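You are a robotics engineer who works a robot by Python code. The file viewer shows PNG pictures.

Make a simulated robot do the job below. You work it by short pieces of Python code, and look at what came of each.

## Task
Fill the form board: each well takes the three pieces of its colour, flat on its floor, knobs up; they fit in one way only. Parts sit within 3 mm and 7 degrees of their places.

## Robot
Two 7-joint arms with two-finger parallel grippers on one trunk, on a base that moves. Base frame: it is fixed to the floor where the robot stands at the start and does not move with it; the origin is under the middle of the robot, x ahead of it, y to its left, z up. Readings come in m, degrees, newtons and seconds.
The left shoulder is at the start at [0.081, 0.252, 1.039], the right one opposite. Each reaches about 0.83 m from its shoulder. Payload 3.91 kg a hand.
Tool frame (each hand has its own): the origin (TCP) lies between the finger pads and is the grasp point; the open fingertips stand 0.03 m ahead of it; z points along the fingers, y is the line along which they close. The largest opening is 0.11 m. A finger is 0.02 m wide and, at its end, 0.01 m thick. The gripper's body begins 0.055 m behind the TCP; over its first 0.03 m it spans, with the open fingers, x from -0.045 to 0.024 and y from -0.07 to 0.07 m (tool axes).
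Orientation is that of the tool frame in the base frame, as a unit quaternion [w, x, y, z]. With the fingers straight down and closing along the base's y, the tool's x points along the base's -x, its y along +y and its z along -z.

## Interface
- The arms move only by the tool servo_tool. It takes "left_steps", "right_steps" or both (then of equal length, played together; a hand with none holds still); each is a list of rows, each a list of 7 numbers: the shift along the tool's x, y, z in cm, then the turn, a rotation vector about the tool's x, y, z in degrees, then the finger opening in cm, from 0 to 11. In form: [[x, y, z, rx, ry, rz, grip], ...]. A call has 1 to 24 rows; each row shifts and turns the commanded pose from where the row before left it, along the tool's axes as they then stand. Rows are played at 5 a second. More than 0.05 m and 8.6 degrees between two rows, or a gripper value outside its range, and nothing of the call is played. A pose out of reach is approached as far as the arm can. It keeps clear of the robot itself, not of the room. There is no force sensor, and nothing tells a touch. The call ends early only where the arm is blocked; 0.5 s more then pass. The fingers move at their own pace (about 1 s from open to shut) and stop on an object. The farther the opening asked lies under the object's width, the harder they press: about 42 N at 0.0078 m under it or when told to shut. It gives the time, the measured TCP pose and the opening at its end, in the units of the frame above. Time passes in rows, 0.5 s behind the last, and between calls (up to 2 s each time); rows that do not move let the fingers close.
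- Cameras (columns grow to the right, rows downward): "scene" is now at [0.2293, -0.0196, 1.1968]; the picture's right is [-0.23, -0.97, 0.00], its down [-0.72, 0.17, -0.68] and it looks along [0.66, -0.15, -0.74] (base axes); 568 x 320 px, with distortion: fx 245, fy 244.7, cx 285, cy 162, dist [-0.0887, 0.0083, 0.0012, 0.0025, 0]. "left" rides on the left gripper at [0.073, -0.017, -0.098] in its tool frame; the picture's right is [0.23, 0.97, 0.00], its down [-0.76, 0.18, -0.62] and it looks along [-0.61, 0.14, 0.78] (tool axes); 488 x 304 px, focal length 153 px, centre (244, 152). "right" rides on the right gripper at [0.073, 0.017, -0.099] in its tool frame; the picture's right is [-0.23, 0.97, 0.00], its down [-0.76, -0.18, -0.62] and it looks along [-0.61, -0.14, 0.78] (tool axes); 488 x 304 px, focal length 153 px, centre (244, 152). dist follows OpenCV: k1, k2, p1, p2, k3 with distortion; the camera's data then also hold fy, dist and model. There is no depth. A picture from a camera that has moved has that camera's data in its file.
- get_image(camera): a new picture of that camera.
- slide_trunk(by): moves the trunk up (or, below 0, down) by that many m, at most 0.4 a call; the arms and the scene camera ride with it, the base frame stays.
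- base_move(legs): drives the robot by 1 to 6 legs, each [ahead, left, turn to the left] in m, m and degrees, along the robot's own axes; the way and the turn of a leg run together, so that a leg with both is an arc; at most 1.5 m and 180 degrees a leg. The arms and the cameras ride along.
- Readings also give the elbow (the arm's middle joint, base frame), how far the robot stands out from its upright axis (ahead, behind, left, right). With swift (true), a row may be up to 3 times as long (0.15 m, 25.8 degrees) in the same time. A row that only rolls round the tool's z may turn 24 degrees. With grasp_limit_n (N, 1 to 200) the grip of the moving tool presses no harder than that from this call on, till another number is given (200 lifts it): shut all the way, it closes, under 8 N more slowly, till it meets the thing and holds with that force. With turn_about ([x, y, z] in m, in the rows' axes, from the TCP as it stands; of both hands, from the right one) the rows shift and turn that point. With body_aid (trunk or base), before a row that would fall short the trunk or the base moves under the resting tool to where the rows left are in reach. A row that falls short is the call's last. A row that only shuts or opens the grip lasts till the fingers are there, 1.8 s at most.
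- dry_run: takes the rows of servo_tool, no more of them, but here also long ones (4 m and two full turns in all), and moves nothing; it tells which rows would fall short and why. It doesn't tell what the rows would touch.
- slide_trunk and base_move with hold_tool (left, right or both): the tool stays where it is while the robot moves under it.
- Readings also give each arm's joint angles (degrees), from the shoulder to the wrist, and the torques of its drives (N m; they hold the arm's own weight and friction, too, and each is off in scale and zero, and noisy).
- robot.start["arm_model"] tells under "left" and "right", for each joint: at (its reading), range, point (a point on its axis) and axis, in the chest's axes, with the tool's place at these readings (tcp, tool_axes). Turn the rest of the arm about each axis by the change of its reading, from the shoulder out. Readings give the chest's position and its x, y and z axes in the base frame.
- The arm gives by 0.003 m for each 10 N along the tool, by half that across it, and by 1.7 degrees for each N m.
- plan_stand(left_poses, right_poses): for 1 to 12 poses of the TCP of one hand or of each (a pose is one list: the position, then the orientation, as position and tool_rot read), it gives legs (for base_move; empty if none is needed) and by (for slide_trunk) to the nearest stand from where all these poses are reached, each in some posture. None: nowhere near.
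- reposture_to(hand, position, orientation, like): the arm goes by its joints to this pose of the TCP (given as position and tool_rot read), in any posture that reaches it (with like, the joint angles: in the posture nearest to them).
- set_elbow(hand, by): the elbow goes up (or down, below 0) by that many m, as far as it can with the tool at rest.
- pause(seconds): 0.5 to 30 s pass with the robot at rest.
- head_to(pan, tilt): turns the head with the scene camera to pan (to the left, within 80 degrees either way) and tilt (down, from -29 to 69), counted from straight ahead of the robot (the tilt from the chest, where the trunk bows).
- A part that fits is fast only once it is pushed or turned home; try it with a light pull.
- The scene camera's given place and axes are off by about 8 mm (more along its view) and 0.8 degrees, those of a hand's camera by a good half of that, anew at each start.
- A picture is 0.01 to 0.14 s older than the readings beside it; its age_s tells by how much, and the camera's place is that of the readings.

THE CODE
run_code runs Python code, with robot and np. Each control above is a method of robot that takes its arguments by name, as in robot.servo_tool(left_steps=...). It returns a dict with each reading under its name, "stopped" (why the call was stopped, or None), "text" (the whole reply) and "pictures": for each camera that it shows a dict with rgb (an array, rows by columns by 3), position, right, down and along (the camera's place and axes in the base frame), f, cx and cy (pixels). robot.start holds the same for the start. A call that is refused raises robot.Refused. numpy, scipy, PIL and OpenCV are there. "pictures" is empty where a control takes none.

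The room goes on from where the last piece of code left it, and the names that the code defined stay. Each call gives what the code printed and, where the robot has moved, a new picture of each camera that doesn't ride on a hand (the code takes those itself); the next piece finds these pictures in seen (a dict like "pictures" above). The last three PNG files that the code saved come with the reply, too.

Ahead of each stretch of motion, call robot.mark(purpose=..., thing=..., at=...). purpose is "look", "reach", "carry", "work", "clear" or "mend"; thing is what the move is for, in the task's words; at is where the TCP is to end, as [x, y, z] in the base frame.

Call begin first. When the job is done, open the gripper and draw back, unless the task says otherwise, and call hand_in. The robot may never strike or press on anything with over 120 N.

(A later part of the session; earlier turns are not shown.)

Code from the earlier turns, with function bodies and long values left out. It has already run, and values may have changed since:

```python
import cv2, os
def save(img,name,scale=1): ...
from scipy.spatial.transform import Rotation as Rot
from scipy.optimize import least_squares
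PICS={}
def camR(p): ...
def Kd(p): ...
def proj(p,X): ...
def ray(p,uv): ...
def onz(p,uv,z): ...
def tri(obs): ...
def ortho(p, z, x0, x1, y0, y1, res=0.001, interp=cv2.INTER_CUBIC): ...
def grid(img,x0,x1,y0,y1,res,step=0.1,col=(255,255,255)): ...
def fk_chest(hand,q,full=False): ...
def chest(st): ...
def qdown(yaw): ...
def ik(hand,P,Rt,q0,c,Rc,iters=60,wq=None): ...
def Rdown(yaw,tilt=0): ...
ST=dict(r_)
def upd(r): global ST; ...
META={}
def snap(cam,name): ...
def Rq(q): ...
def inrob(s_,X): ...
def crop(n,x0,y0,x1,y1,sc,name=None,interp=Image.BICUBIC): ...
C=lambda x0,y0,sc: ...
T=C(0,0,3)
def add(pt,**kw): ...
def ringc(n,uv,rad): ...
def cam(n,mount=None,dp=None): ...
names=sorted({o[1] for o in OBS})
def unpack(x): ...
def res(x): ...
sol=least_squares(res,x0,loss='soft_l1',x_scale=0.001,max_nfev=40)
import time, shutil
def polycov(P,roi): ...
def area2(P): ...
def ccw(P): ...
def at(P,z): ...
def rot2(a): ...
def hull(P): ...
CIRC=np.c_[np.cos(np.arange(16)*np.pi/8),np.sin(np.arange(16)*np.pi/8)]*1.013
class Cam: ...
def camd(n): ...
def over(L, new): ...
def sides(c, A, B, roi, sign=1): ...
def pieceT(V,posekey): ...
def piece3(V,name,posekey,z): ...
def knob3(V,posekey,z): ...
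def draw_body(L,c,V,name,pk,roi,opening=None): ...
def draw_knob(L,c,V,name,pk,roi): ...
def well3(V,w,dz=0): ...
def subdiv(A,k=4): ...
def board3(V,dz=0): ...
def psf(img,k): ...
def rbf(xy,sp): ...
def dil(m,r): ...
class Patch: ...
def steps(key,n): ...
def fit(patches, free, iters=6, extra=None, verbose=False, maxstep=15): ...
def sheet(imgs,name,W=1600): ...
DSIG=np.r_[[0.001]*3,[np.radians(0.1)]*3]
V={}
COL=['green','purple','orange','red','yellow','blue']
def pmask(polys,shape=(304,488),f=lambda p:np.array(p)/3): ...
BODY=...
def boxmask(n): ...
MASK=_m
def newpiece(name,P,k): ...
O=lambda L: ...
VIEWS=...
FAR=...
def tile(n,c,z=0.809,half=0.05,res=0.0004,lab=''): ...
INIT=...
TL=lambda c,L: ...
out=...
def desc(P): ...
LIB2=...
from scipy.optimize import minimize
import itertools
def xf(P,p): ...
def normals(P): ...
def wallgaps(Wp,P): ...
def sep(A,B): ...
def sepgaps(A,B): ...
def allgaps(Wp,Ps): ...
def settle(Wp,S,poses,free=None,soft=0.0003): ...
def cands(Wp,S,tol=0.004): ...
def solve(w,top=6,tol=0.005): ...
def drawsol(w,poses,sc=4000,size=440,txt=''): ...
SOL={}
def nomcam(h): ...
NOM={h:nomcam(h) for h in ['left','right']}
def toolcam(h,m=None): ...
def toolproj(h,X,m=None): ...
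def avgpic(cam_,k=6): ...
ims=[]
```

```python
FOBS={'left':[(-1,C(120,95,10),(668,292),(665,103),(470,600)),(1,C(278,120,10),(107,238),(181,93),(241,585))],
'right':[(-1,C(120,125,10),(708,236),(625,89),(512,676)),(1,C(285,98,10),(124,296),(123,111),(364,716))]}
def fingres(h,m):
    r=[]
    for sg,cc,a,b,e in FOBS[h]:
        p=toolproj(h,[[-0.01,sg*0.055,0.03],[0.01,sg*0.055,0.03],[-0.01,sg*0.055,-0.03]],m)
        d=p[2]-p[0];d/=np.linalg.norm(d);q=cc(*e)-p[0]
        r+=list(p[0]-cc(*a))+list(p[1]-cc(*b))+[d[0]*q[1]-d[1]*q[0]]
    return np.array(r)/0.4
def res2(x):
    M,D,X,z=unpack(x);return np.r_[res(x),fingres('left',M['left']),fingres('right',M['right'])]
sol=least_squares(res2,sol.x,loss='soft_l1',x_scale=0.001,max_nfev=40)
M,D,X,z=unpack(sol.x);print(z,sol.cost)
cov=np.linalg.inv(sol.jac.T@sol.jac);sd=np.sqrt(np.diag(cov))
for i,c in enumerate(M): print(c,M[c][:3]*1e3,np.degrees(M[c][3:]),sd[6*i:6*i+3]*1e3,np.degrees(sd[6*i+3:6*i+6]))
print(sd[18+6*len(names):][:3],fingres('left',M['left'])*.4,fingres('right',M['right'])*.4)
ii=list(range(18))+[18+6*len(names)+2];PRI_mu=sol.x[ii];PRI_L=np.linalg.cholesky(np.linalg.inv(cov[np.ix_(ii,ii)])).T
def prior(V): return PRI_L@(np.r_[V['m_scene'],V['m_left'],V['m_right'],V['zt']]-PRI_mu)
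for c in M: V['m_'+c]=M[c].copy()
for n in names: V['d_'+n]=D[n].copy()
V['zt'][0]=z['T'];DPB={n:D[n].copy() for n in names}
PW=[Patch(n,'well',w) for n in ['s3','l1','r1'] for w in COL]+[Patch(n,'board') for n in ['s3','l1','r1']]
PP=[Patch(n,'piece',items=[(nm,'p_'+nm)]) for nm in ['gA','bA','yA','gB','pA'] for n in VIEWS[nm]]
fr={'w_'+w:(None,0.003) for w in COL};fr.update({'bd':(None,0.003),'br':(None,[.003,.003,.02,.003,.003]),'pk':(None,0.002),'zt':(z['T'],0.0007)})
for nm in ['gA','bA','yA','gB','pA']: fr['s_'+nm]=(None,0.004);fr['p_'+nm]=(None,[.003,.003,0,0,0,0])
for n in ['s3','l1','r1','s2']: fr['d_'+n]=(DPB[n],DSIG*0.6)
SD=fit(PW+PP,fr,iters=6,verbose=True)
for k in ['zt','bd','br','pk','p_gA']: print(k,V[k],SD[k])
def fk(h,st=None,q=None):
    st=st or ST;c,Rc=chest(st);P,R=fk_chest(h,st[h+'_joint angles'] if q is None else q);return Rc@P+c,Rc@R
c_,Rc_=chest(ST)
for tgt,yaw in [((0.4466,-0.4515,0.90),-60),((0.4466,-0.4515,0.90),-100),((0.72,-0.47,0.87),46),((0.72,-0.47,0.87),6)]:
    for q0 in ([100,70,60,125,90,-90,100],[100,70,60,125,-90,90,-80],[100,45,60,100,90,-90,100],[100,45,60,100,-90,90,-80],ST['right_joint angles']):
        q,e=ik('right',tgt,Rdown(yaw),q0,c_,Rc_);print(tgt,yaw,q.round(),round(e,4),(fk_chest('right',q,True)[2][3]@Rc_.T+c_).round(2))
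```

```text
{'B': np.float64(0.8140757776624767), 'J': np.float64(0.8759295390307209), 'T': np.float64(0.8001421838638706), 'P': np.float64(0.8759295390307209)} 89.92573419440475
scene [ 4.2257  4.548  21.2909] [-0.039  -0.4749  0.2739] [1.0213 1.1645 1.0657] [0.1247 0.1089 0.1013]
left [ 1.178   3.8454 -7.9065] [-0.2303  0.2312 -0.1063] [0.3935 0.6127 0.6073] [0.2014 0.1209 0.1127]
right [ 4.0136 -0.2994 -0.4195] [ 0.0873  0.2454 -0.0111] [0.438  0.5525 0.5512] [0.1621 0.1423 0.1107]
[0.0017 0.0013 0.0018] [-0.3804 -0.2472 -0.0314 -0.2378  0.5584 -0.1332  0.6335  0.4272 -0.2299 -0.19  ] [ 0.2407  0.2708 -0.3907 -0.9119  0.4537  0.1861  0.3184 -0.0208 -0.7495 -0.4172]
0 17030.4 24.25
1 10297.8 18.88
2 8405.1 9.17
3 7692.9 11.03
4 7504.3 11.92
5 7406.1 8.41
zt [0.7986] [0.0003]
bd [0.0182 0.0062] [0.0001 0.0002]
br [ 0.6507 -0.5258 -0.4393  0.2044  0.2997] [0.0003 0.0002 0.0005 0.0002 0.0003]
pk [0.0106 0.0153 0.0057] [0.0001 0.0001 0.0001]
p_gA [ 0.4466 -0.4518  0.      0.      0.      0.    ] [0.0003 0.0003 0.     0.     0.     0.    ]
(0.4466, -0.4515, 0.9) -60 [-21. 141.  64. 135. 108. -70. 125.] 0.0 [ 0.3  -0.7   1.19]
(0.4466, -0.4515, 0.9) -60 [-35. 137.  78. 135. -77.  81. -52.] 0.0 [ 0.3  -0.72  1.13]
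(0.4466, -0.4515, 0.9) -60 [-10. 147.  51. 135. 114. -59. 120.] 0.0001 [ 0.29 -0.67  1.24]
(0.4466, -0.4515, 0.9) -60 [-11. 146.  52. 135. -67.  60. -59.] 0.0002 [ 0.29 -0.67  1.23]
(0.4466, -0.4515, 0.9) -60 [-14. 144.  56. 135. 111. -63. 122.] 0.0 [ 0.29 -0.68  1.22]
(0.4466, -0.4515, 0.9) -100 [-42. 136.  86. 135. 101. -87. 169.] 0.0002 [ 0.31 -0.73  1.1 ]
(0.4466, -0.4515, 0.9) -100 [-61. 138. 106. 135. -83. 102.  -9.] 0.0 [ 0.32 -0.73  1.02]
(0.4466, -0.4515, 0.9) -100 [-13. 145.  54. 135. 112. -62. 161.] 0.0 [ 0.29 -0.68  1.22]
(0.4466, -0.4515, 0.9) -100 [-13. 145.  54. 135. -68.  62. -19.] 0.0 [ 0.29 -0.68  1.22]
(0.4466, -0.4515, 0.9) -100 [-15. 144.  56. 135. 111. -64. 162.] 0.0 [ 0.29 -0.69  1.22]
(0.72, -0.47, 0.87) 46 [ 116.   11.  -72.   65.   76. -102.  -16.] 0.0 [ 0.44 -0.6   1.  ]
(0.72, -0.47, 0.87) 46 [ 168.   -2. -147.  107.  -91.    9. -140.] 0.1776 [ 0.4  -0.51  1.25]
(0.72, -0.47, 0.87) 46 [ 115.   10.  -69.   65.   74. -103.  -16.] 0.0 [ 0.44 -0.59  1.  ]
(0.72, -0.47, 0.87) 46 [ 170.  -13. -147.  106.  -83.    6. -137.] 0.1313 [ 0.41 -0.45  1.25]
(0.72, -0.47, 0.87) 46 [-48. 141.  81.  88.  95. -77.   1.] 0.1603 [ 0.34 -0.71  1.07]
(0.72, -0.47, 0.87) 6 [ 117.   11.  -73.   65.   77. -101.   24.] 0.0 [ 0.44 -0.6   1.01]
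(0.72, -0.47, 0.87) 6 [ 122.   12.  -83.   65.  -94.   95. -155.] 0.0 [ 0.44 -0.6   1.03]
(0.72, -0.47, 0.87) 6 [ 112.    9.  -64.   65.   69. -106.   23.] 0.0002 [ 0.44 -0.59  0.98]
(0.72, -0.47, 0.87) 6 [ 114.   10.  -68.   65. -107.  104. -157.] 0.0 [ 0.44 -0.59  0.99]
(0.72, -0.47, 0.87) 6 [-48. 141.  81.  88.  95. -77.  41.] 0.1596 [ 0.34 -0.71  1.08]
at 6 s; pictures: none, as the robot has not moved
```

```python
LIB3=r'''
def wrap(a): return (a+180)%360-180
def yawof(R): return np.degrees(np.arctan2(-R[0,1],R[1,1]))
CMD={}   # commanded pose per hand in the robot's own frame
def robT(st=None):
    x,y,h=(st or ST)['robot x, y, heading'];return np.array([x,y,0.]),Rot.from_euler('z',h,degrees=True).as_matrix()
def measured(h): return np.array(ST[h+'_position']),Rq(ST[h+'_tool_rot'])
def setcmd(h,P,R): CMD[h]=[np.array(P,float),np.array(R,float)]
def rows_for(h,poses,grips):
    P,R=CMD[h];rows=[]
    for (Pn,Rn),g in zip(poses,grips):
        rv=Rot.from_matrix(R.T@Rn).as_rotvec(degrees=True);rv[np.abs(rv)<1e-6]=0
        rows.append([float(v) for v in np.r_[R.T@(Pn-P)*100,rv,g]]);P,R=Pn,Rn
    return rows
GRIP={'left':11.0,'right':11.0}
def play(plans,dry=False,**kw):
    # plans: hand -> (poses, grips)
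    n=max(len(p[0]) for p in plans.values());args={}
    for h,(ps,gs) in plans.items():
        ps=list(ps)+[ps[-1]]*(n-len(ps));gs=list(gs)+[gs[-1]]*(n-len(gs));args[h+'_steps']=rows_for(h,ps,gs)
    if dry: return robot.dry_run(**args)['text']
    r=upd(robot.servo_tool(**args,**kw))
    for h,(ps,gs) in plans.items():
        setcmd(h,*ps[-1]);GRIP[h]=gs[-1]
        P,R=measured(h);print(h,'at',P,'err mm',((P-CMD[h][0])*1e3).round(1),'deg',Rot.from_matrix(R@CMD[h][1].T).as_rotvec(degrees=True).round(2),'w',r[h+'_width'],'q',np.round(r[h+'_joint angles']))
    t=r['text'].split('\n')
    if not t[0].startswith('time_s'): print(t[0])
    return r
def smooth(pts,r=0.03):
    pts=[np.array(p,float) for p in pts];out=[pts[0]]
    for a,b,c in zip(pts,pts[1:],pts[2:]):
        la,lc=np.linalg.norm(a-b),np.linalg.norm(c-b)
        p=b+(a-b)*min(r/la,0.5);q=b+(c-b)*min(2*r/lc,0.5) if abs((a-b)[2])>0.8*la else b+(c-b)*min(r/lc,0.5)
        if abs((c-b)[2])>0.8*lc and abs((a-b)[2])<0.8*la: p=b+(a-b)*min(2*r/la,0.5)
        for t in np.linspace(0,1,9): out.append((1-t)**2*p+2*t*(1-t)*b+t*t*q)
    out.append(pts[-1]);return np.array(out)
def path(h,pts,yaw,grip=None,vmax=0.042,wmax=8.4,v0=0.012,v1=0.010,acc=0.012,ys=(0.0,1.0),gs=(0.0,0.6),tilt=0,n=None,r=0.03):
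    # yaw: total change in degrees; ys: from how far to how far (m from the start, m before the end) the turn is spread
    P0,R0=CMD[h];y0=yawof(R0);c=smooth([P0]+list(pts),r);s=np.r_[0,np.cumsum(np.linalg.norm(np.diff(c,axis=0),axis=1))];Ln=max(s[-1],1e-6)
    ss=np.linspace(0,Ln,400);a,b=ys[0],(Ln if ys[1]==1.0 else Ln-ys[1])
    u=np.clip((ss-a)/max(b-a,1e-6),0,1);fy=0.7*u+0.3*u*u*(3-2*u)
    v=np.minimum(vmax,np.minimum(np.sqrt(v0**2+2*acc*ss),np.sqrt(v1**2+2*acc*(Ln-ss))))
    Rend=Rdown(y0+yaw,tilt);dR=Rot.from_matrix(Rdown(y0).T@R0).as_rotvec();dE=Rot.from_matrix(Rdown(y0+yaw).T@Rend).as_rotvec()
    ang=np.hypot(yaw,np.degrees(np.linalg.norm(dE-dR)))
    dt=np.maximum(np.diff(ss)/v[1:],np.abs(np.diff(fy))*ang/wmax);t=np.r_[0,np.cumsum(dt)]
    N=max(int(np.ceil(t[-1]-1e-6)),n or 1);tt=np.linspace(0,t[-1],N+1)[1:];si=np.interp(tt,t,ss);fi=np.interp(tt,t,fy)
    poses=[(np.array([np.interp(x,s,c[:,k]) for k in range(3)]),Rdown(y0+yaw*f)@Rot.from_rotvec(dR+(dE-dR)*f).as_matrix()) for x,f in zip(si,fi)]
    g0=GRIP[h];grip=g0 if grip is None else grip
    grips=[grip if (i+1)/N>gs[0] else g0 for i in range(N)]
    return poses,grips
def snap(cam,name,k=4):
    p=robot.get_image(camera=cam)['pictures'][cam];PICS[name]=p
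    p['f32']=(p['rgb'].astype(np.float32)+avgpic(cam,k-1)*(k-1))/k;p['rgb']=np.round(p['f32']).astype(np.uint8)
    META[name]=dict(cam=cam,st={k:v for k,v in ST.items() if k not in('pictures','text','arm_model')},cmd={h:(v[0].copy(),v[1].copy()) for h,v in CMD.items()})
    V['d_'+name]=np.zeros(6)
    if cam!='scene':
        # average the camera's reading with the TCP's reading
        t,Rn=NOM[cam];P,R=measured(cam);V['d_'+name][:3]=0.5*(P+R@t-p['position']);V['d_'+name][3:]=0.5*Rot.from_matrix(R@Rn@camR(p).T).as_rotvec()
        MASK[name]=fingermask(cam,ST[cam+'_width'])
    DPB[name]=V['d_'+name].copy()
    return p
def fingermask(h,w,d=2):
    m=BODY[h].copy().astype(np.uint8)
    for sg in(-1,1):
        y=w/2
        for z0,z1,t0,t1,xw in[(0.030,0.008,0.0085,0.010,0.0102),(0.012,0.005,0.009,0.0135,0.0102),(0.006,-0.06,0.0135,0.017,0.0105)]:
            X=np.array([[x,sg*(y+t*k),z] for x in(-xw,xw) for k in(0,1) for z,t in((z0,t0),(z1,t1))])
            cv2.fillConvexPoly(m,np.round(hull(toolproj(h,X))*8).astype(np.int32),1,8,3)
    return dil(m,d)
'''
open('lib3.py','w').write(LIB3);exec(LIB3)
im=[]
for n in ['l1','r1']:
    a=PICS[n]['rgb'].copy();m=fingermask(META[n]['cam'],0.11);a[m^(cv2.erode(m.astype(np.uint8),np.ones((3,3)))>0)]=[255,0,0];im.append(cv2.resize(a[60:230,90:400],None,fx=4,fy=4,interpolation=cv2.INTER_NEAREST))
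sheet(im,'v.png',W=1300)
tgt=[0.43,-0.50,1.02];yw=5
q,e=ik('right',tgt,Rdown(yw),[135,45,-90,125,90,-100,50],c_,Rc_);print(q.round(),e,(fk_chest('right',q,True)[2][3]@Rc_.T+c_).round(2))
for P,y in [((0.4466,-0.4515,0.8425),24),((0.72,-0.48,0.86),130),((0.393,-0.574,0.8425),-20)]:
    q2,e=ik('right',P,Rdown(y),q,c_,Rc_);print(q2.round(),round(e,4),(fk_chest('right',q2,True)[2][3]@Rc_.T+c_).round(2))
```

```text
[ 144.   51.  -78.  128.  118. -103.   55.] 2.66895624593639e-05 [ 0.26 -0.74  1.13]
[124.  44. -91. 136.  89. -89.  46.] 0.0001 [ 0.32 -0.73  1.04]
[ 122.   13.  -86.   65.   87.  -93. -100.] 0.0 [ 0.44 -0.61  1.03]
[125.  72. -93. 140.  89. -89.  66.] 0.0001 [ 0.16 -0.77  1.04]
at 6 s; pictures: v.png
```

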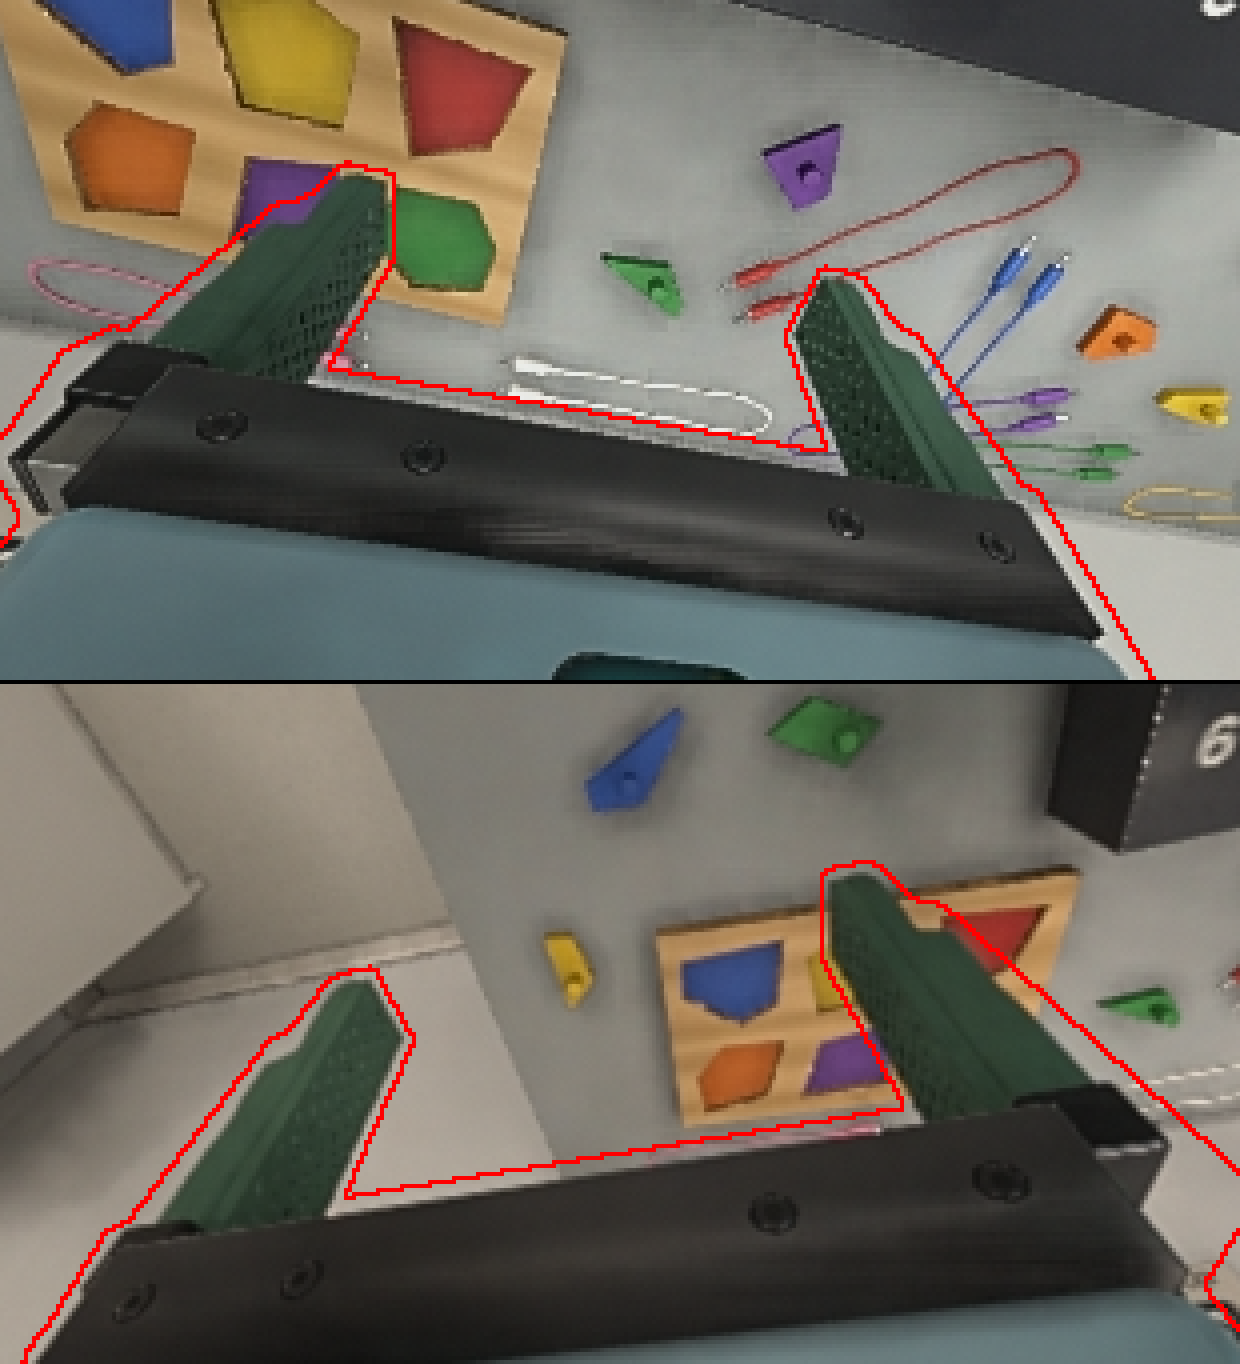

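```python
robot.mark(purpose="reach",thing="green piece",at=[0.4466,-0.4517,0.8425])
r_=upd(robot.reposture_to(hand='right',position=tgt,orientation=qdown(yw),like=[float(v) for v in q]))
print(r_['text'])
setcmd('right',tgt,Rdown(yw));setcmd('left',fk('left')[0]*0.5+0.5*measured('left')[0],Rdown(-21.8))
save(snap('right','r2')['rgb'],'a.png',3)
```

```text
time_s: 11.2
left_position: [0.6354, -0.3236, 1.0877]
left_tool_rot: [0.0, 0.189, 0.982, 0.0]
left_width: 0.1099
left_joint angles: [140.0, 12.9, -69.4, 83.5, -75.5, 115.1, -103.2]
left_joint torques: [17.19, -0.82, 8.29, -1.49, -0.03, 0.13, -0.07]
left_elbow: [0.6491, -0.0512, 1.1431]
right_position: [0.4303, -0.5006, 1.0207]
right_tool_rot: [0.001, -0.043, 0.999, 0.001]
right_width: 0.1097
right_joint angles: [144.4, 50.9, -77.6, 128.5, 118.4, -103.1, 55.7]
right_joint torques: [13.61, -1.88, 5.18, -3.0, -0.1, 0.1, 0.03]
right_elbow: [0.2592, -0.7451, 1.1251]
trunk travel left (down, up): [-0.3, 0.214]
robot x, y, heading: [0.165, -0.1798, -21.9]
stands out: [0.532, 0.316, 0.372, 0.561]
chest position: [0.2289, -0.2026, 1.0489]
chest axes: [[0.7727, -0.3085, -0.5547], [0.3708, 0.9287, 0.0001], [0.5151, -0.2057, 0.832]]
head pan, tilt: [-25.1, 52.0]
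at 11 s; pictures: scene, a.png
```

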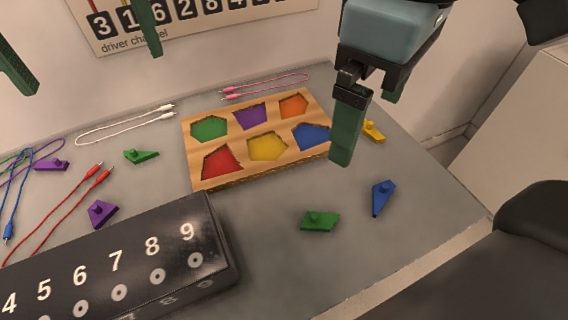

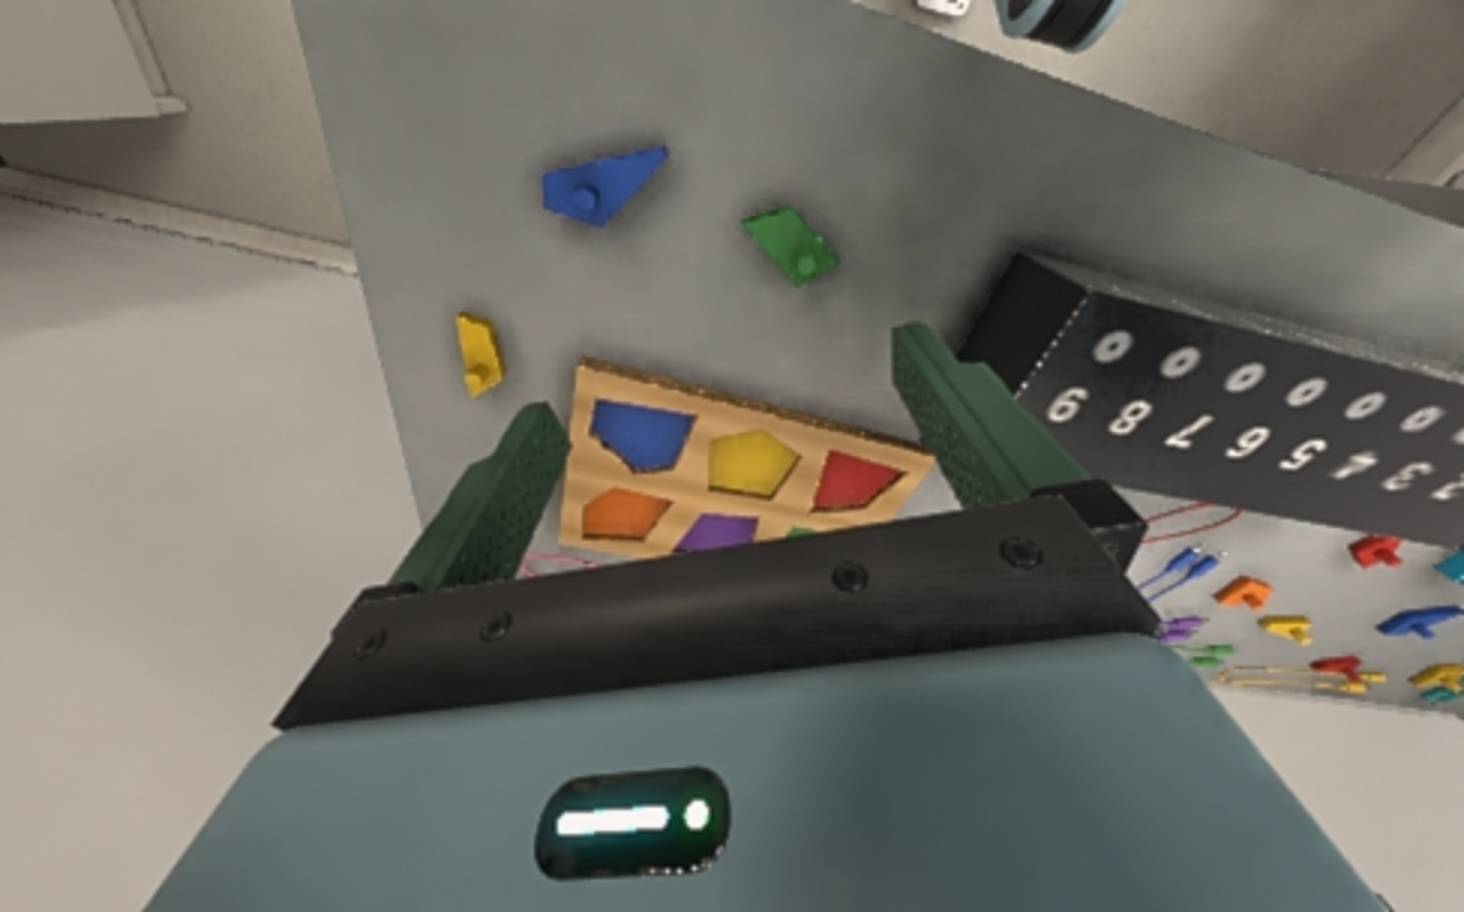

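```python
print('wheel',[inrob(ST,onz(camd('r2'),T(*uv),zz)[0]) for uv,zz in [((1075,50),0.08),((1010,20),0.08),((1120,10),0.08),((945,10),0.15)]])
pl={'right':path('right',[[0.4466,-0.4517,0.93],[0.4466,-0.4517,0.885]],19,grip=4.0,ys=(0,0.02)),'left':path('left',[[0.755,-0.075,1.01]],0,grip=4.0)}
print(len(pl['right'][0]),len(pl['left'][0]),play(pl,dry=True))
play(pl)
save(snap('right','r3')['rgb'],'a.png',3);save(snap('left','l2')['rgb'],'b.png',3)
```

```text
wheel [array([0.0993, 0.3467, 0.08  ]), array([0.093 , 0.2165, 0.08  ]), array([0.0396, 0.3844, 0.08  ]), array([0.1203, 0.0845, 0.15  ])]
6 9 every row is in reach
right at [ 0.4475 -0.4531  0.8857] err mm [ 0.9 -1.4  0.7] deg [-0.22 -0.05  0.01] w 0.0401 q [130.  43. -89. 135.  97. -91.  46.]
left at [ 0.7534 -0.0756  1.0103] err mm [-1.6 -0.6  0.3] deg [ 0.11 -0.02 -0.1 ] w 0.0401 q [ 141.   55.  -85.  100.  -77.  107. -133.]
at 13 s; pictures: scene, a.png, b.png
```

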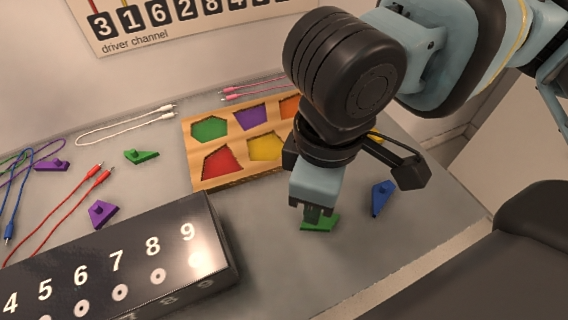

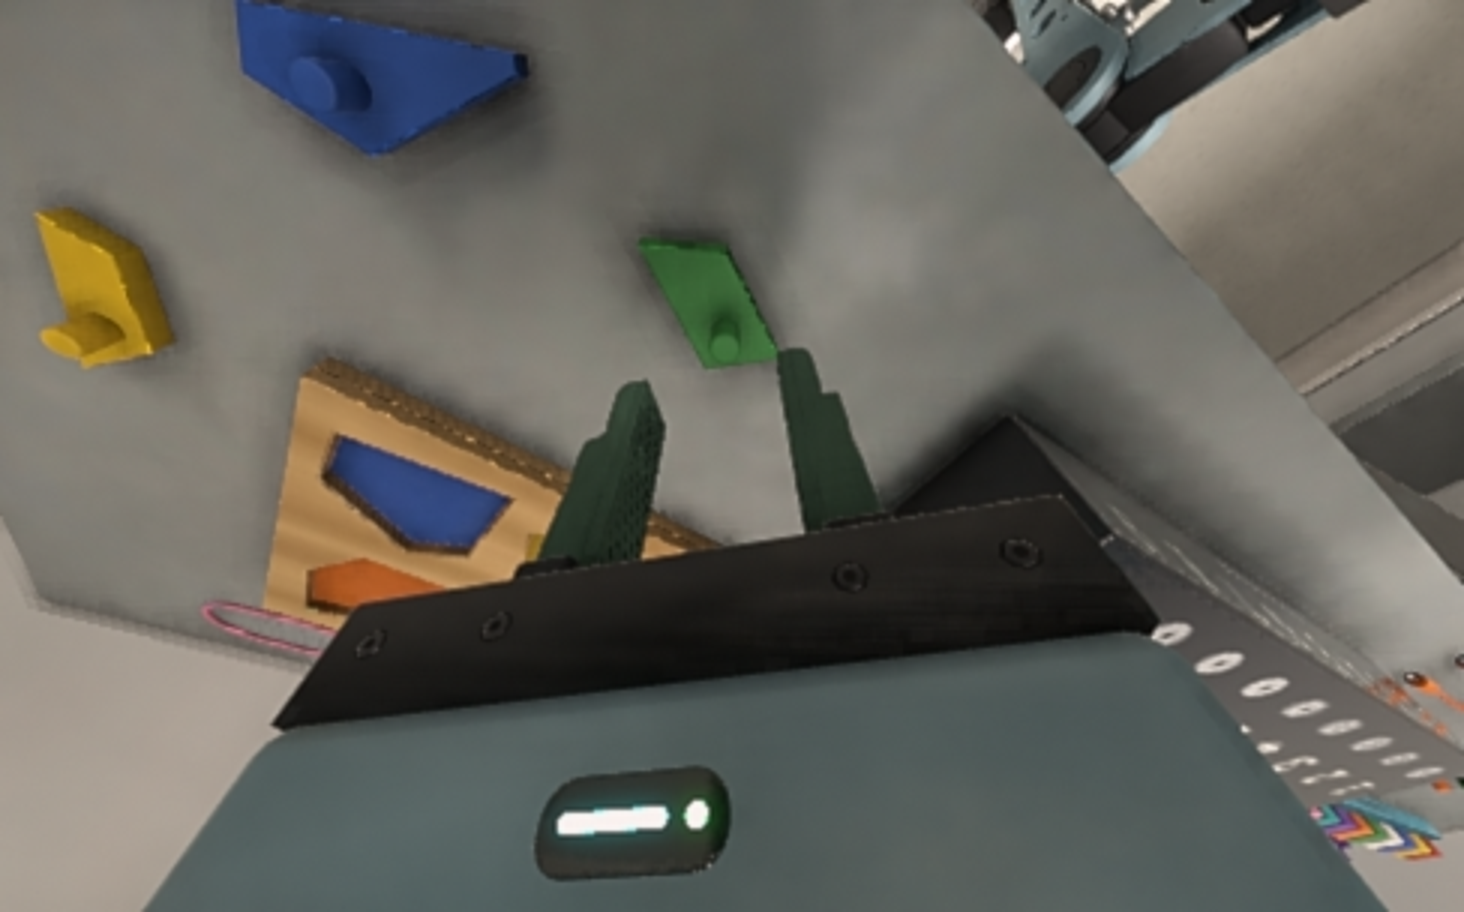

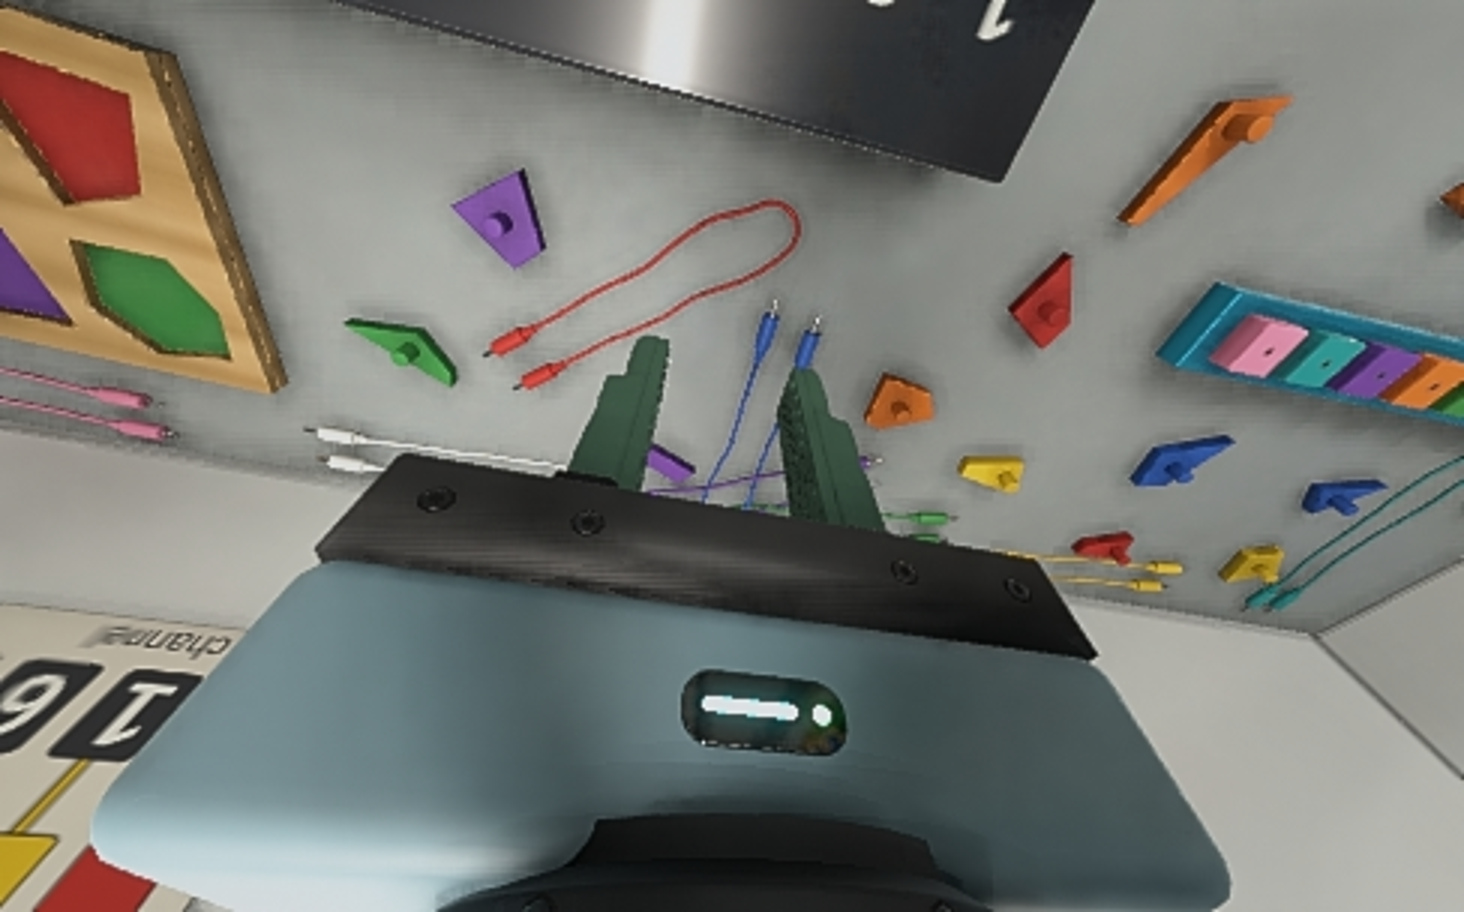

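```python
def z8(n,x0,y0,x1,y1,sc=8,g=0.8):
    a=np.clip((PICS[n]['f32'][y0:y1,x0:x1]/255)**g*255,0,255).astype(np.uint8);return cv2.resize(a,None,fx=sc,fy=sc,interpolation=cv2.INTER_CUBIC)
sheet([z8('r3',5,62,65,128),z8('r3',205,70,270,130),z8('r3',72,0,182,58),z8('r3',95,115,185,195),z8('l2',110,100,160,135,10),z8('l2',145,50,190,95,10)],'a.png')
ims=[]
for nm in ['yA','gA','bA']:
    ims+=[tile(n,V['p_'+nm][:2]+V['s_'+nm].reshape(-1,2).mean(0),0.810,0.045,0.00025,nm) for n in ['r3','r2']]
for nm in ['gB','pA','oA','rA','oB','yB']: ims.append(tile('l2',V['p_'+nm][:2]+V['s_'+nm].reshape(-1,2).mean(0),0.810,0.045,0.00025,nm))
sheet(ims,'b.png')
```

```text
at 13 s; pictures: b.png
```

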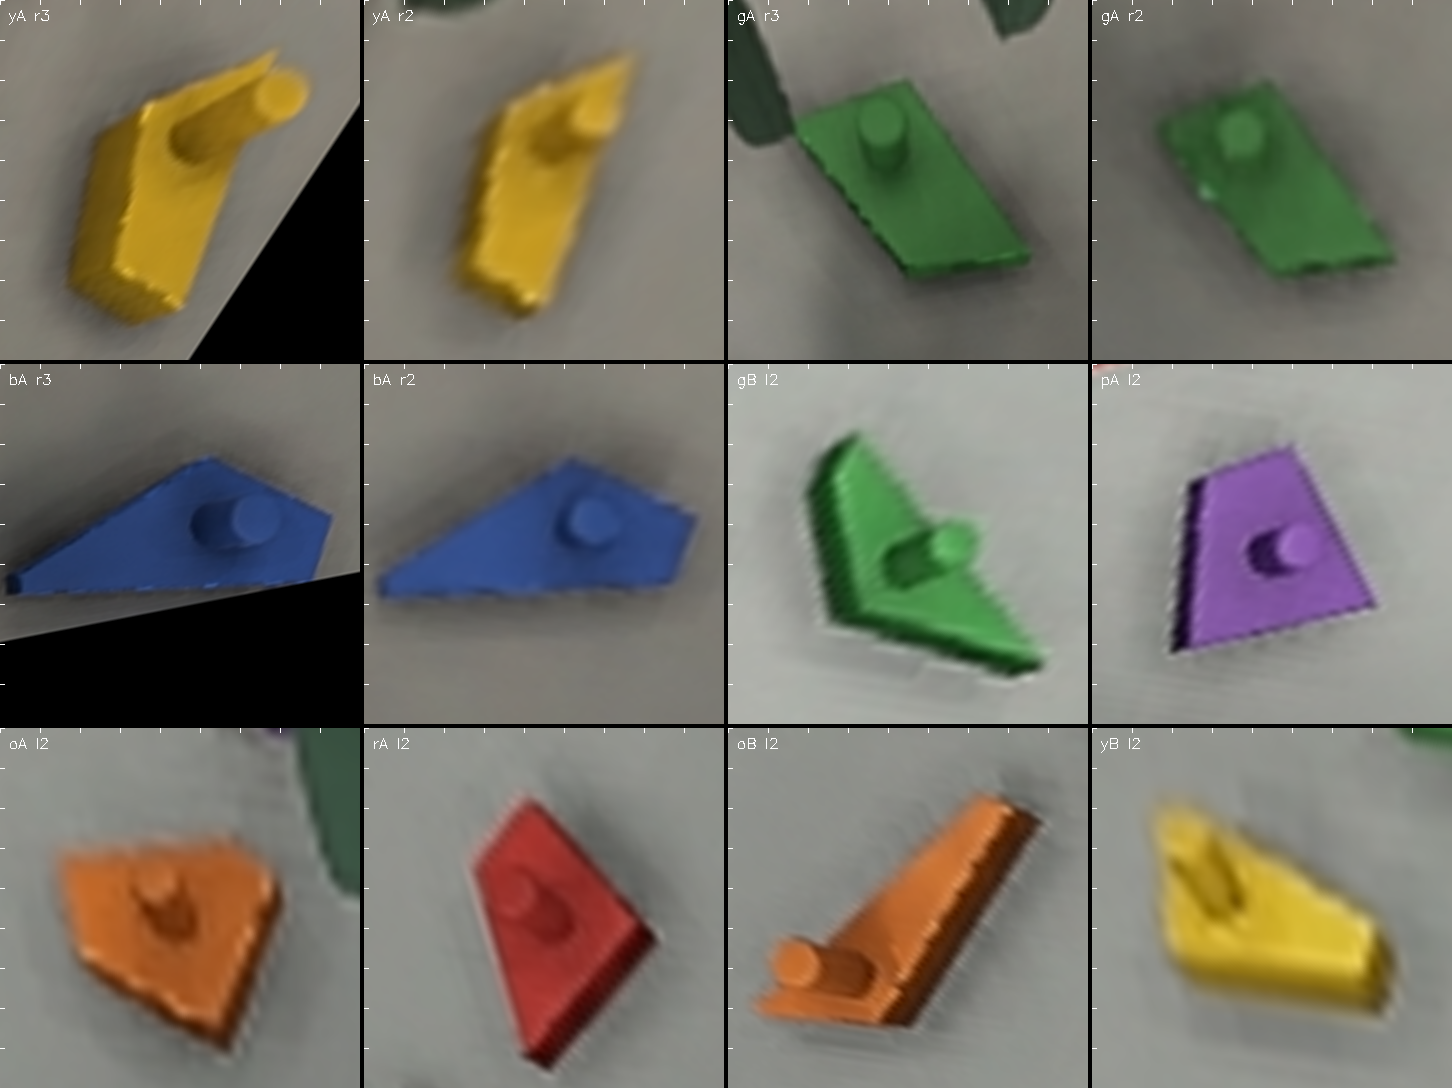

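```python
VIEWS.update(gA=['s3','r1','r2','r3'],bA=['s3','r1','r2','r3'],yA=['s3','r1','l1','r2','r3'],gB=['s3','l1','r1','l2'],pA=['s3','l1','r1','l2'],pB=['s3','s1','r1','l2'],
 oA=['s1','l1','l2'],rA=['s1','l1','l2'],oB=['s1','l1','l2'],yB=['s1','l1','l2'],bB=['s1','l1','l2'],bC=['s1','l2'],yC=['s1','l1','l2'],rC=['s1','l1','l2'])
BV=['s3','l1','r1','r2','r3','l2']
MASK['r3']|=boxmask('r3')
def allpatches(pieces,bviews):
    return [Patch(n,'well',w) for n in bviews for w in COL]+[Patch(n,'board') for n in bviews]+[Patch(n,'piece',items=[(nm,'p_'+nm)]) for nm in pieces for n in VIEWS[nm]]
def gfree(P,pieces,mount=True):
    fr={'w_'+w:(None,0.003) for w in COL};fr.update({'bd':(None,0.003),'br':(None,[.003,.003,.02,.003,.003]),'pk':(None,0.002),'zt':(None,0.01)})
    for nm in pieces: fr['s_'+nm]=(None,0.003);fr['p_'+nm]=(None,[.003,.003,0,0,0,0])
    for n in {p.n for p in P}: fr['d_'+n]=(DPB[n],DSIG*0.75)
    if mount:
        for c in ['scene','left','right']: fr['m_'+c]=(None,0.1);fr['b_'+c]=(None,[0.1,0.3,0.3])
    return fr
t0=time.time()
# first bring the new pictures into place
for n in ['r2','r3','l2']:
    P=[p for p in allpatches(['gA','bA','yA','gB','pA'],BV) if p.n==n];fit(P,{'d_'+n:(DPB[n],DSIG)},iters=8,maxstep=10);print(n,V['d_'+n][:3]*1e3,np.degrees(V['d_'+n][3:]))
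pcs=['gA','bA','yA','gB','pA','oA','rA','oB']
P=allpatches(pcs,BV);SD=fit(P,gfree(P,pcs),iters=7,extra=prior,verbose=True,maxstep=10);print(time.time()-t0)
def report(keys):
    for k in keys:
        sc=np.array([1e3]*3+[57.3]*3) if k[:2] in('m_','d_') else 1
        print(k,(V[k]*sc).round(4 if np.isscalar(sc) else 2),(SD[k]*sc).round(4 if np.isscalar(sc) else 2) if k in SD else '')
report(['zt','bd','br','pk','m_left','m_right','m_scene','p_gA']+['d_'+n for n in BV])
sheet([p.view(3) for p in P if p.ok and p.n in('r3','l2','r2') and p.kind!='board'],'v.png')
```

```text
r2 [ 0.0442 -1.0073  1.2102] [ 0.13    0.0275 -0.0609]
r3 [-0.7374 -0.838  -0.3839] [ 0.1194 -0.1642 -0.008 ]
l2 [-0.2196 -1.3277  0.1302] [0.0092 0.0464 0.0186]
0 17638.8 20.6
1 15768.1 9.1
2 15216.0 5.62
3 15107.1 7.08
4 15071.2 6.14
5 15031.4 6.68
6 15013.0 6.05
51.1423876285553
zt [0.7989] [0.0002]
bd [0.0175 0.0066] [0.0001 0.0001]
br [ 0.6504 -0.526  -0.4397  0.2043  0.2994] [0.0001 0.0001 0.0004 0.0001 0.0001]
pk [0.0101 0.0154 0.0057] [0.     0.0001 0.    ]
m_left [ 1.07  4.31 -7.87 -0.1   0.25 -0.15] [0.2  0.21 0.29 0.04 0.03 0.02]
m_right [ 3.81 -0.76 -0.31  0.01  0.29  0.06] [0.21 0.24 0.28 0.04 0.04 0.04]
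m_scene [ 5.71  4.33 21.25 -0.07 -0.57  0.28] [0.39 0.37 0.47 0.02 0.03 0.04]
p_gA [ 0.4461 -0.4515  0.      0.      0.      0.    ] [0.0002 0.0002 0.     0.     0.     0.    ]
d_s3 [ 0.09 -0.37  0.28 -0.01 -0.02 -0.06] [0.35 0.4  0.42 0.03 0.03 0.03]
d_l1 [-0.83 -1.15  0.78  0.07  0.02  0.02] [0.24 0.25 0.2  0.03 0.04 0.02]
d_r1 [ 0.09 -0.45 -0.56  0.08  0.07 -0.03] [0.31 0.37 0.39 0.04 0.04 0.04]
d_r2 [-0.16 -0.92  1.32  0.11  0.09 -0.05] [0.28 0.33 0.31 0.05 0.04 0.04]
d_r3 [-0.69 -0.35 -0.45 -0.01 -0.08 -0.02] [0.23 0.25 0.22 0.04 0.04 0.04]
d_l2 [-0.03 -0.78  0.06 -0.   -0.02 -0.1 ] [0.26 0.24 0.17 0.03 0.04 0.02]
at 13 s; pictures: v.png
```

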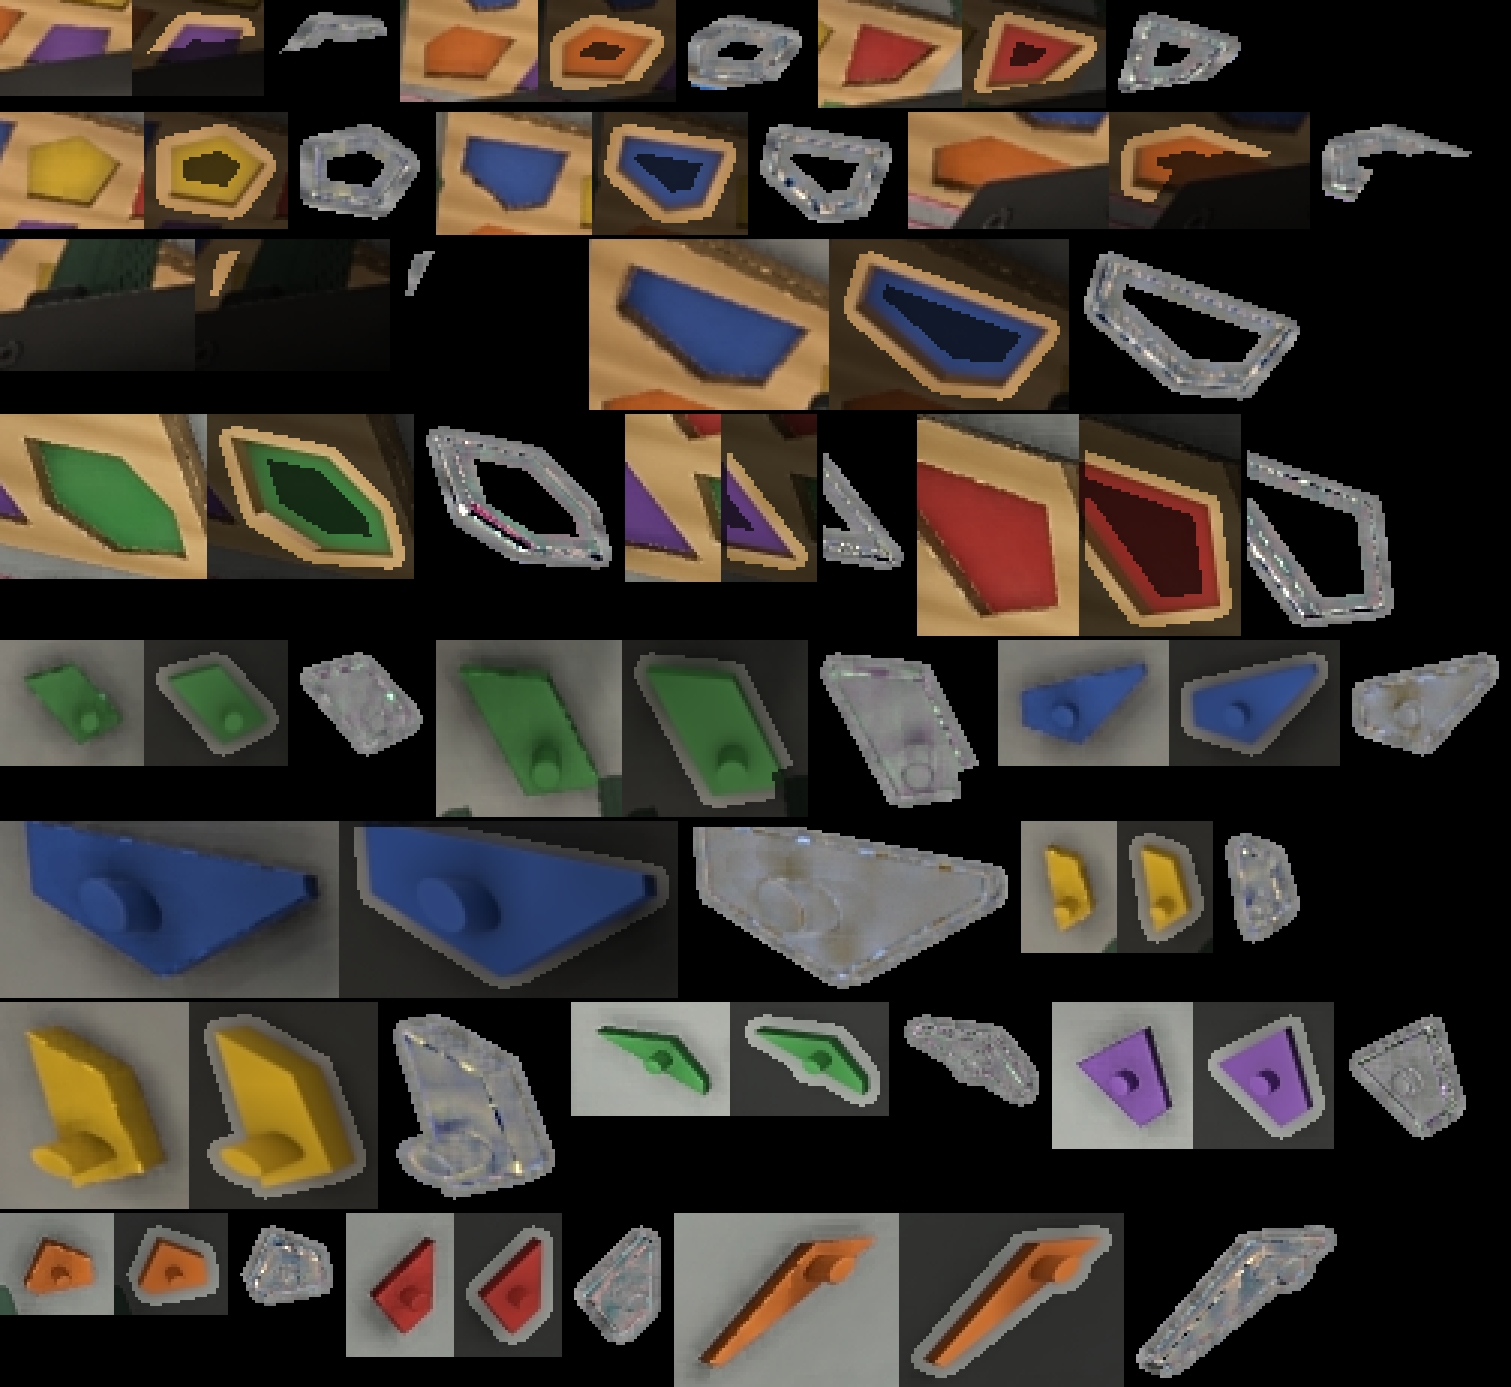

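```python
def otile(n,c,z,polys,half=0.055,res=0.00025,lab=''):
    im=tile(n,c,z,half,res,lab);q=camd(n)
    for Pq,col in polys:
        Pq=onz(q,proj(q,Pq),z)
        cv2.polylines(im,[np.round(np.c_[(c[1]+half-Pq[:,1])/res,(c[0]+half-Pq[:,0])/res]*8).astype(np.int32)],True,col,1,cv2.LINE_AA,3)
    return im
def wtile(n,w,**k):
    A=well3(V,w);return otile(n,A.mean(0)[:2],A[0,2],[(A,(255,255,255))],lab=w,**k)
sheet([wtile(n,'green',res=0.0003) for n in ['s3','l1','l2']]+[wtile(n,'blue',res=0.0003) for n in ['s3','l1','r2','r3']]+[wtile(n,'purple',res=0.0003) for n in ['s3']],'v.png')
for w in COL:
    print(w,desc(V['w_'+w]))
    for s_ in 'ABC': print('   ',w[0]+s_,desc(V['s_'+w[0]+s_]),V['p_'+w[0]+s_][:2])
```

```text
green <142> 35.8 <118> 51.8 <106> 56.3 <117> 32.5 <128> 54.4 <109> 36.6  A=5056
    gA <123> 31.3 <61> 53.6 <105> 31.4 <71> 46.4  A=1423 [ 0.4461 -0.4515]
    gB <66> 12.1 <142> 34.3 <118> 49.8 <33> 76.5  A=1177 [ 0.7902 -0.3141]
    gC <66> 49.9 <108> 25.7 <112> 44.8 <74> 58.7  A=1869 [0.8148 0.5271]
purple <87> 54.9 <114> 64.8 <73> 78.9 <86> 68.8  A=4328
    pA <71> 49.0 <75> 45.6 <99> 23.3 <115> 44.2  A=1548 [ 0.7203 -0.21  ]
    pB <84> 19.4 <95> 72.8 <101> 17.9 <80> 78.0  A=1390 [ 0.8983 -0.1866]
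    pC <94> 20.0 <96> 38.1 <106> 30.3 <63> 49.8  A=1052 [1.0874 0.6314]
orange <76> 54.9 <125> 39.7 <139> 45.7 <82> 59.0 <117> 66.0  A=4463
    oA <131> 39.4 <81> 42.0 <110> 12.5 <135> 44.5 <83> 25.1  A=1663 [0.8926 0.0398]
    oB <117> 63.9 <83> 8.0 <112> 80.0 <48> 31.9  A=1208 [0.7348 0.2086]
    oC <124> 27.3 <73> 45.5 <97> 39.3 <66> 44.0  A=1382 [0.7952 0.3932]
red <76> 77.6 <76> 77.1 <79> 50.3 <129> 55.1  A=3975
    rA <127> 48.9 <55> 43.9 <99> 41.7 <78> 22.5  A=1340 [0.827 0.134]
    rB <93> 62.7 <66> 21.9 <119> 55.5 <82> 25.3  A=1326 [0.8439 0.6351]
    rC <85> 48.3 <94> 16.0 <104> 49.2 <77> 31.7  A=1145 [1.1062 0.2737]
yellow <105> 47.5 <124> 47.3 <107> 54.5 <102> 60.7 <102> 56.0  A=4831
    yA <48> 35.5 <123> 41.4 <111> 20.2 <78> 68.9  A=1296 [ 0.4915 -0.6924]
    yB <97> 50.0 <99> 14.3 <103> 61.7 <60> 37.7  A=1364 [0.9829 0.1388]
    yC <115> 34.9 <87> 48.1 <77> 50.0 <81> 37.6  A=1767 [1.1585 0.4362]
blue <80> 79.3 <98> 34.8 <123> 57.4 <115> 33.0 <123> 60.1  A=4527
    bA <88> 72.7 <110> 17.0 <98> 34.2 <122> 55.6 <121> 4.7  A=1570 [ 0.3924 -0.574 ]
    bB <103> 38.7 <86> 27.3 <123> 56.8 <48> 56.4  A=1709 [0.994  0.2826]
    bC <72> 33.9 <100> 5.6 <152> 53.3 <36> 59.0  A=1023 [1.0586 0.4503]
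at 13 s; pictures: v.png
```

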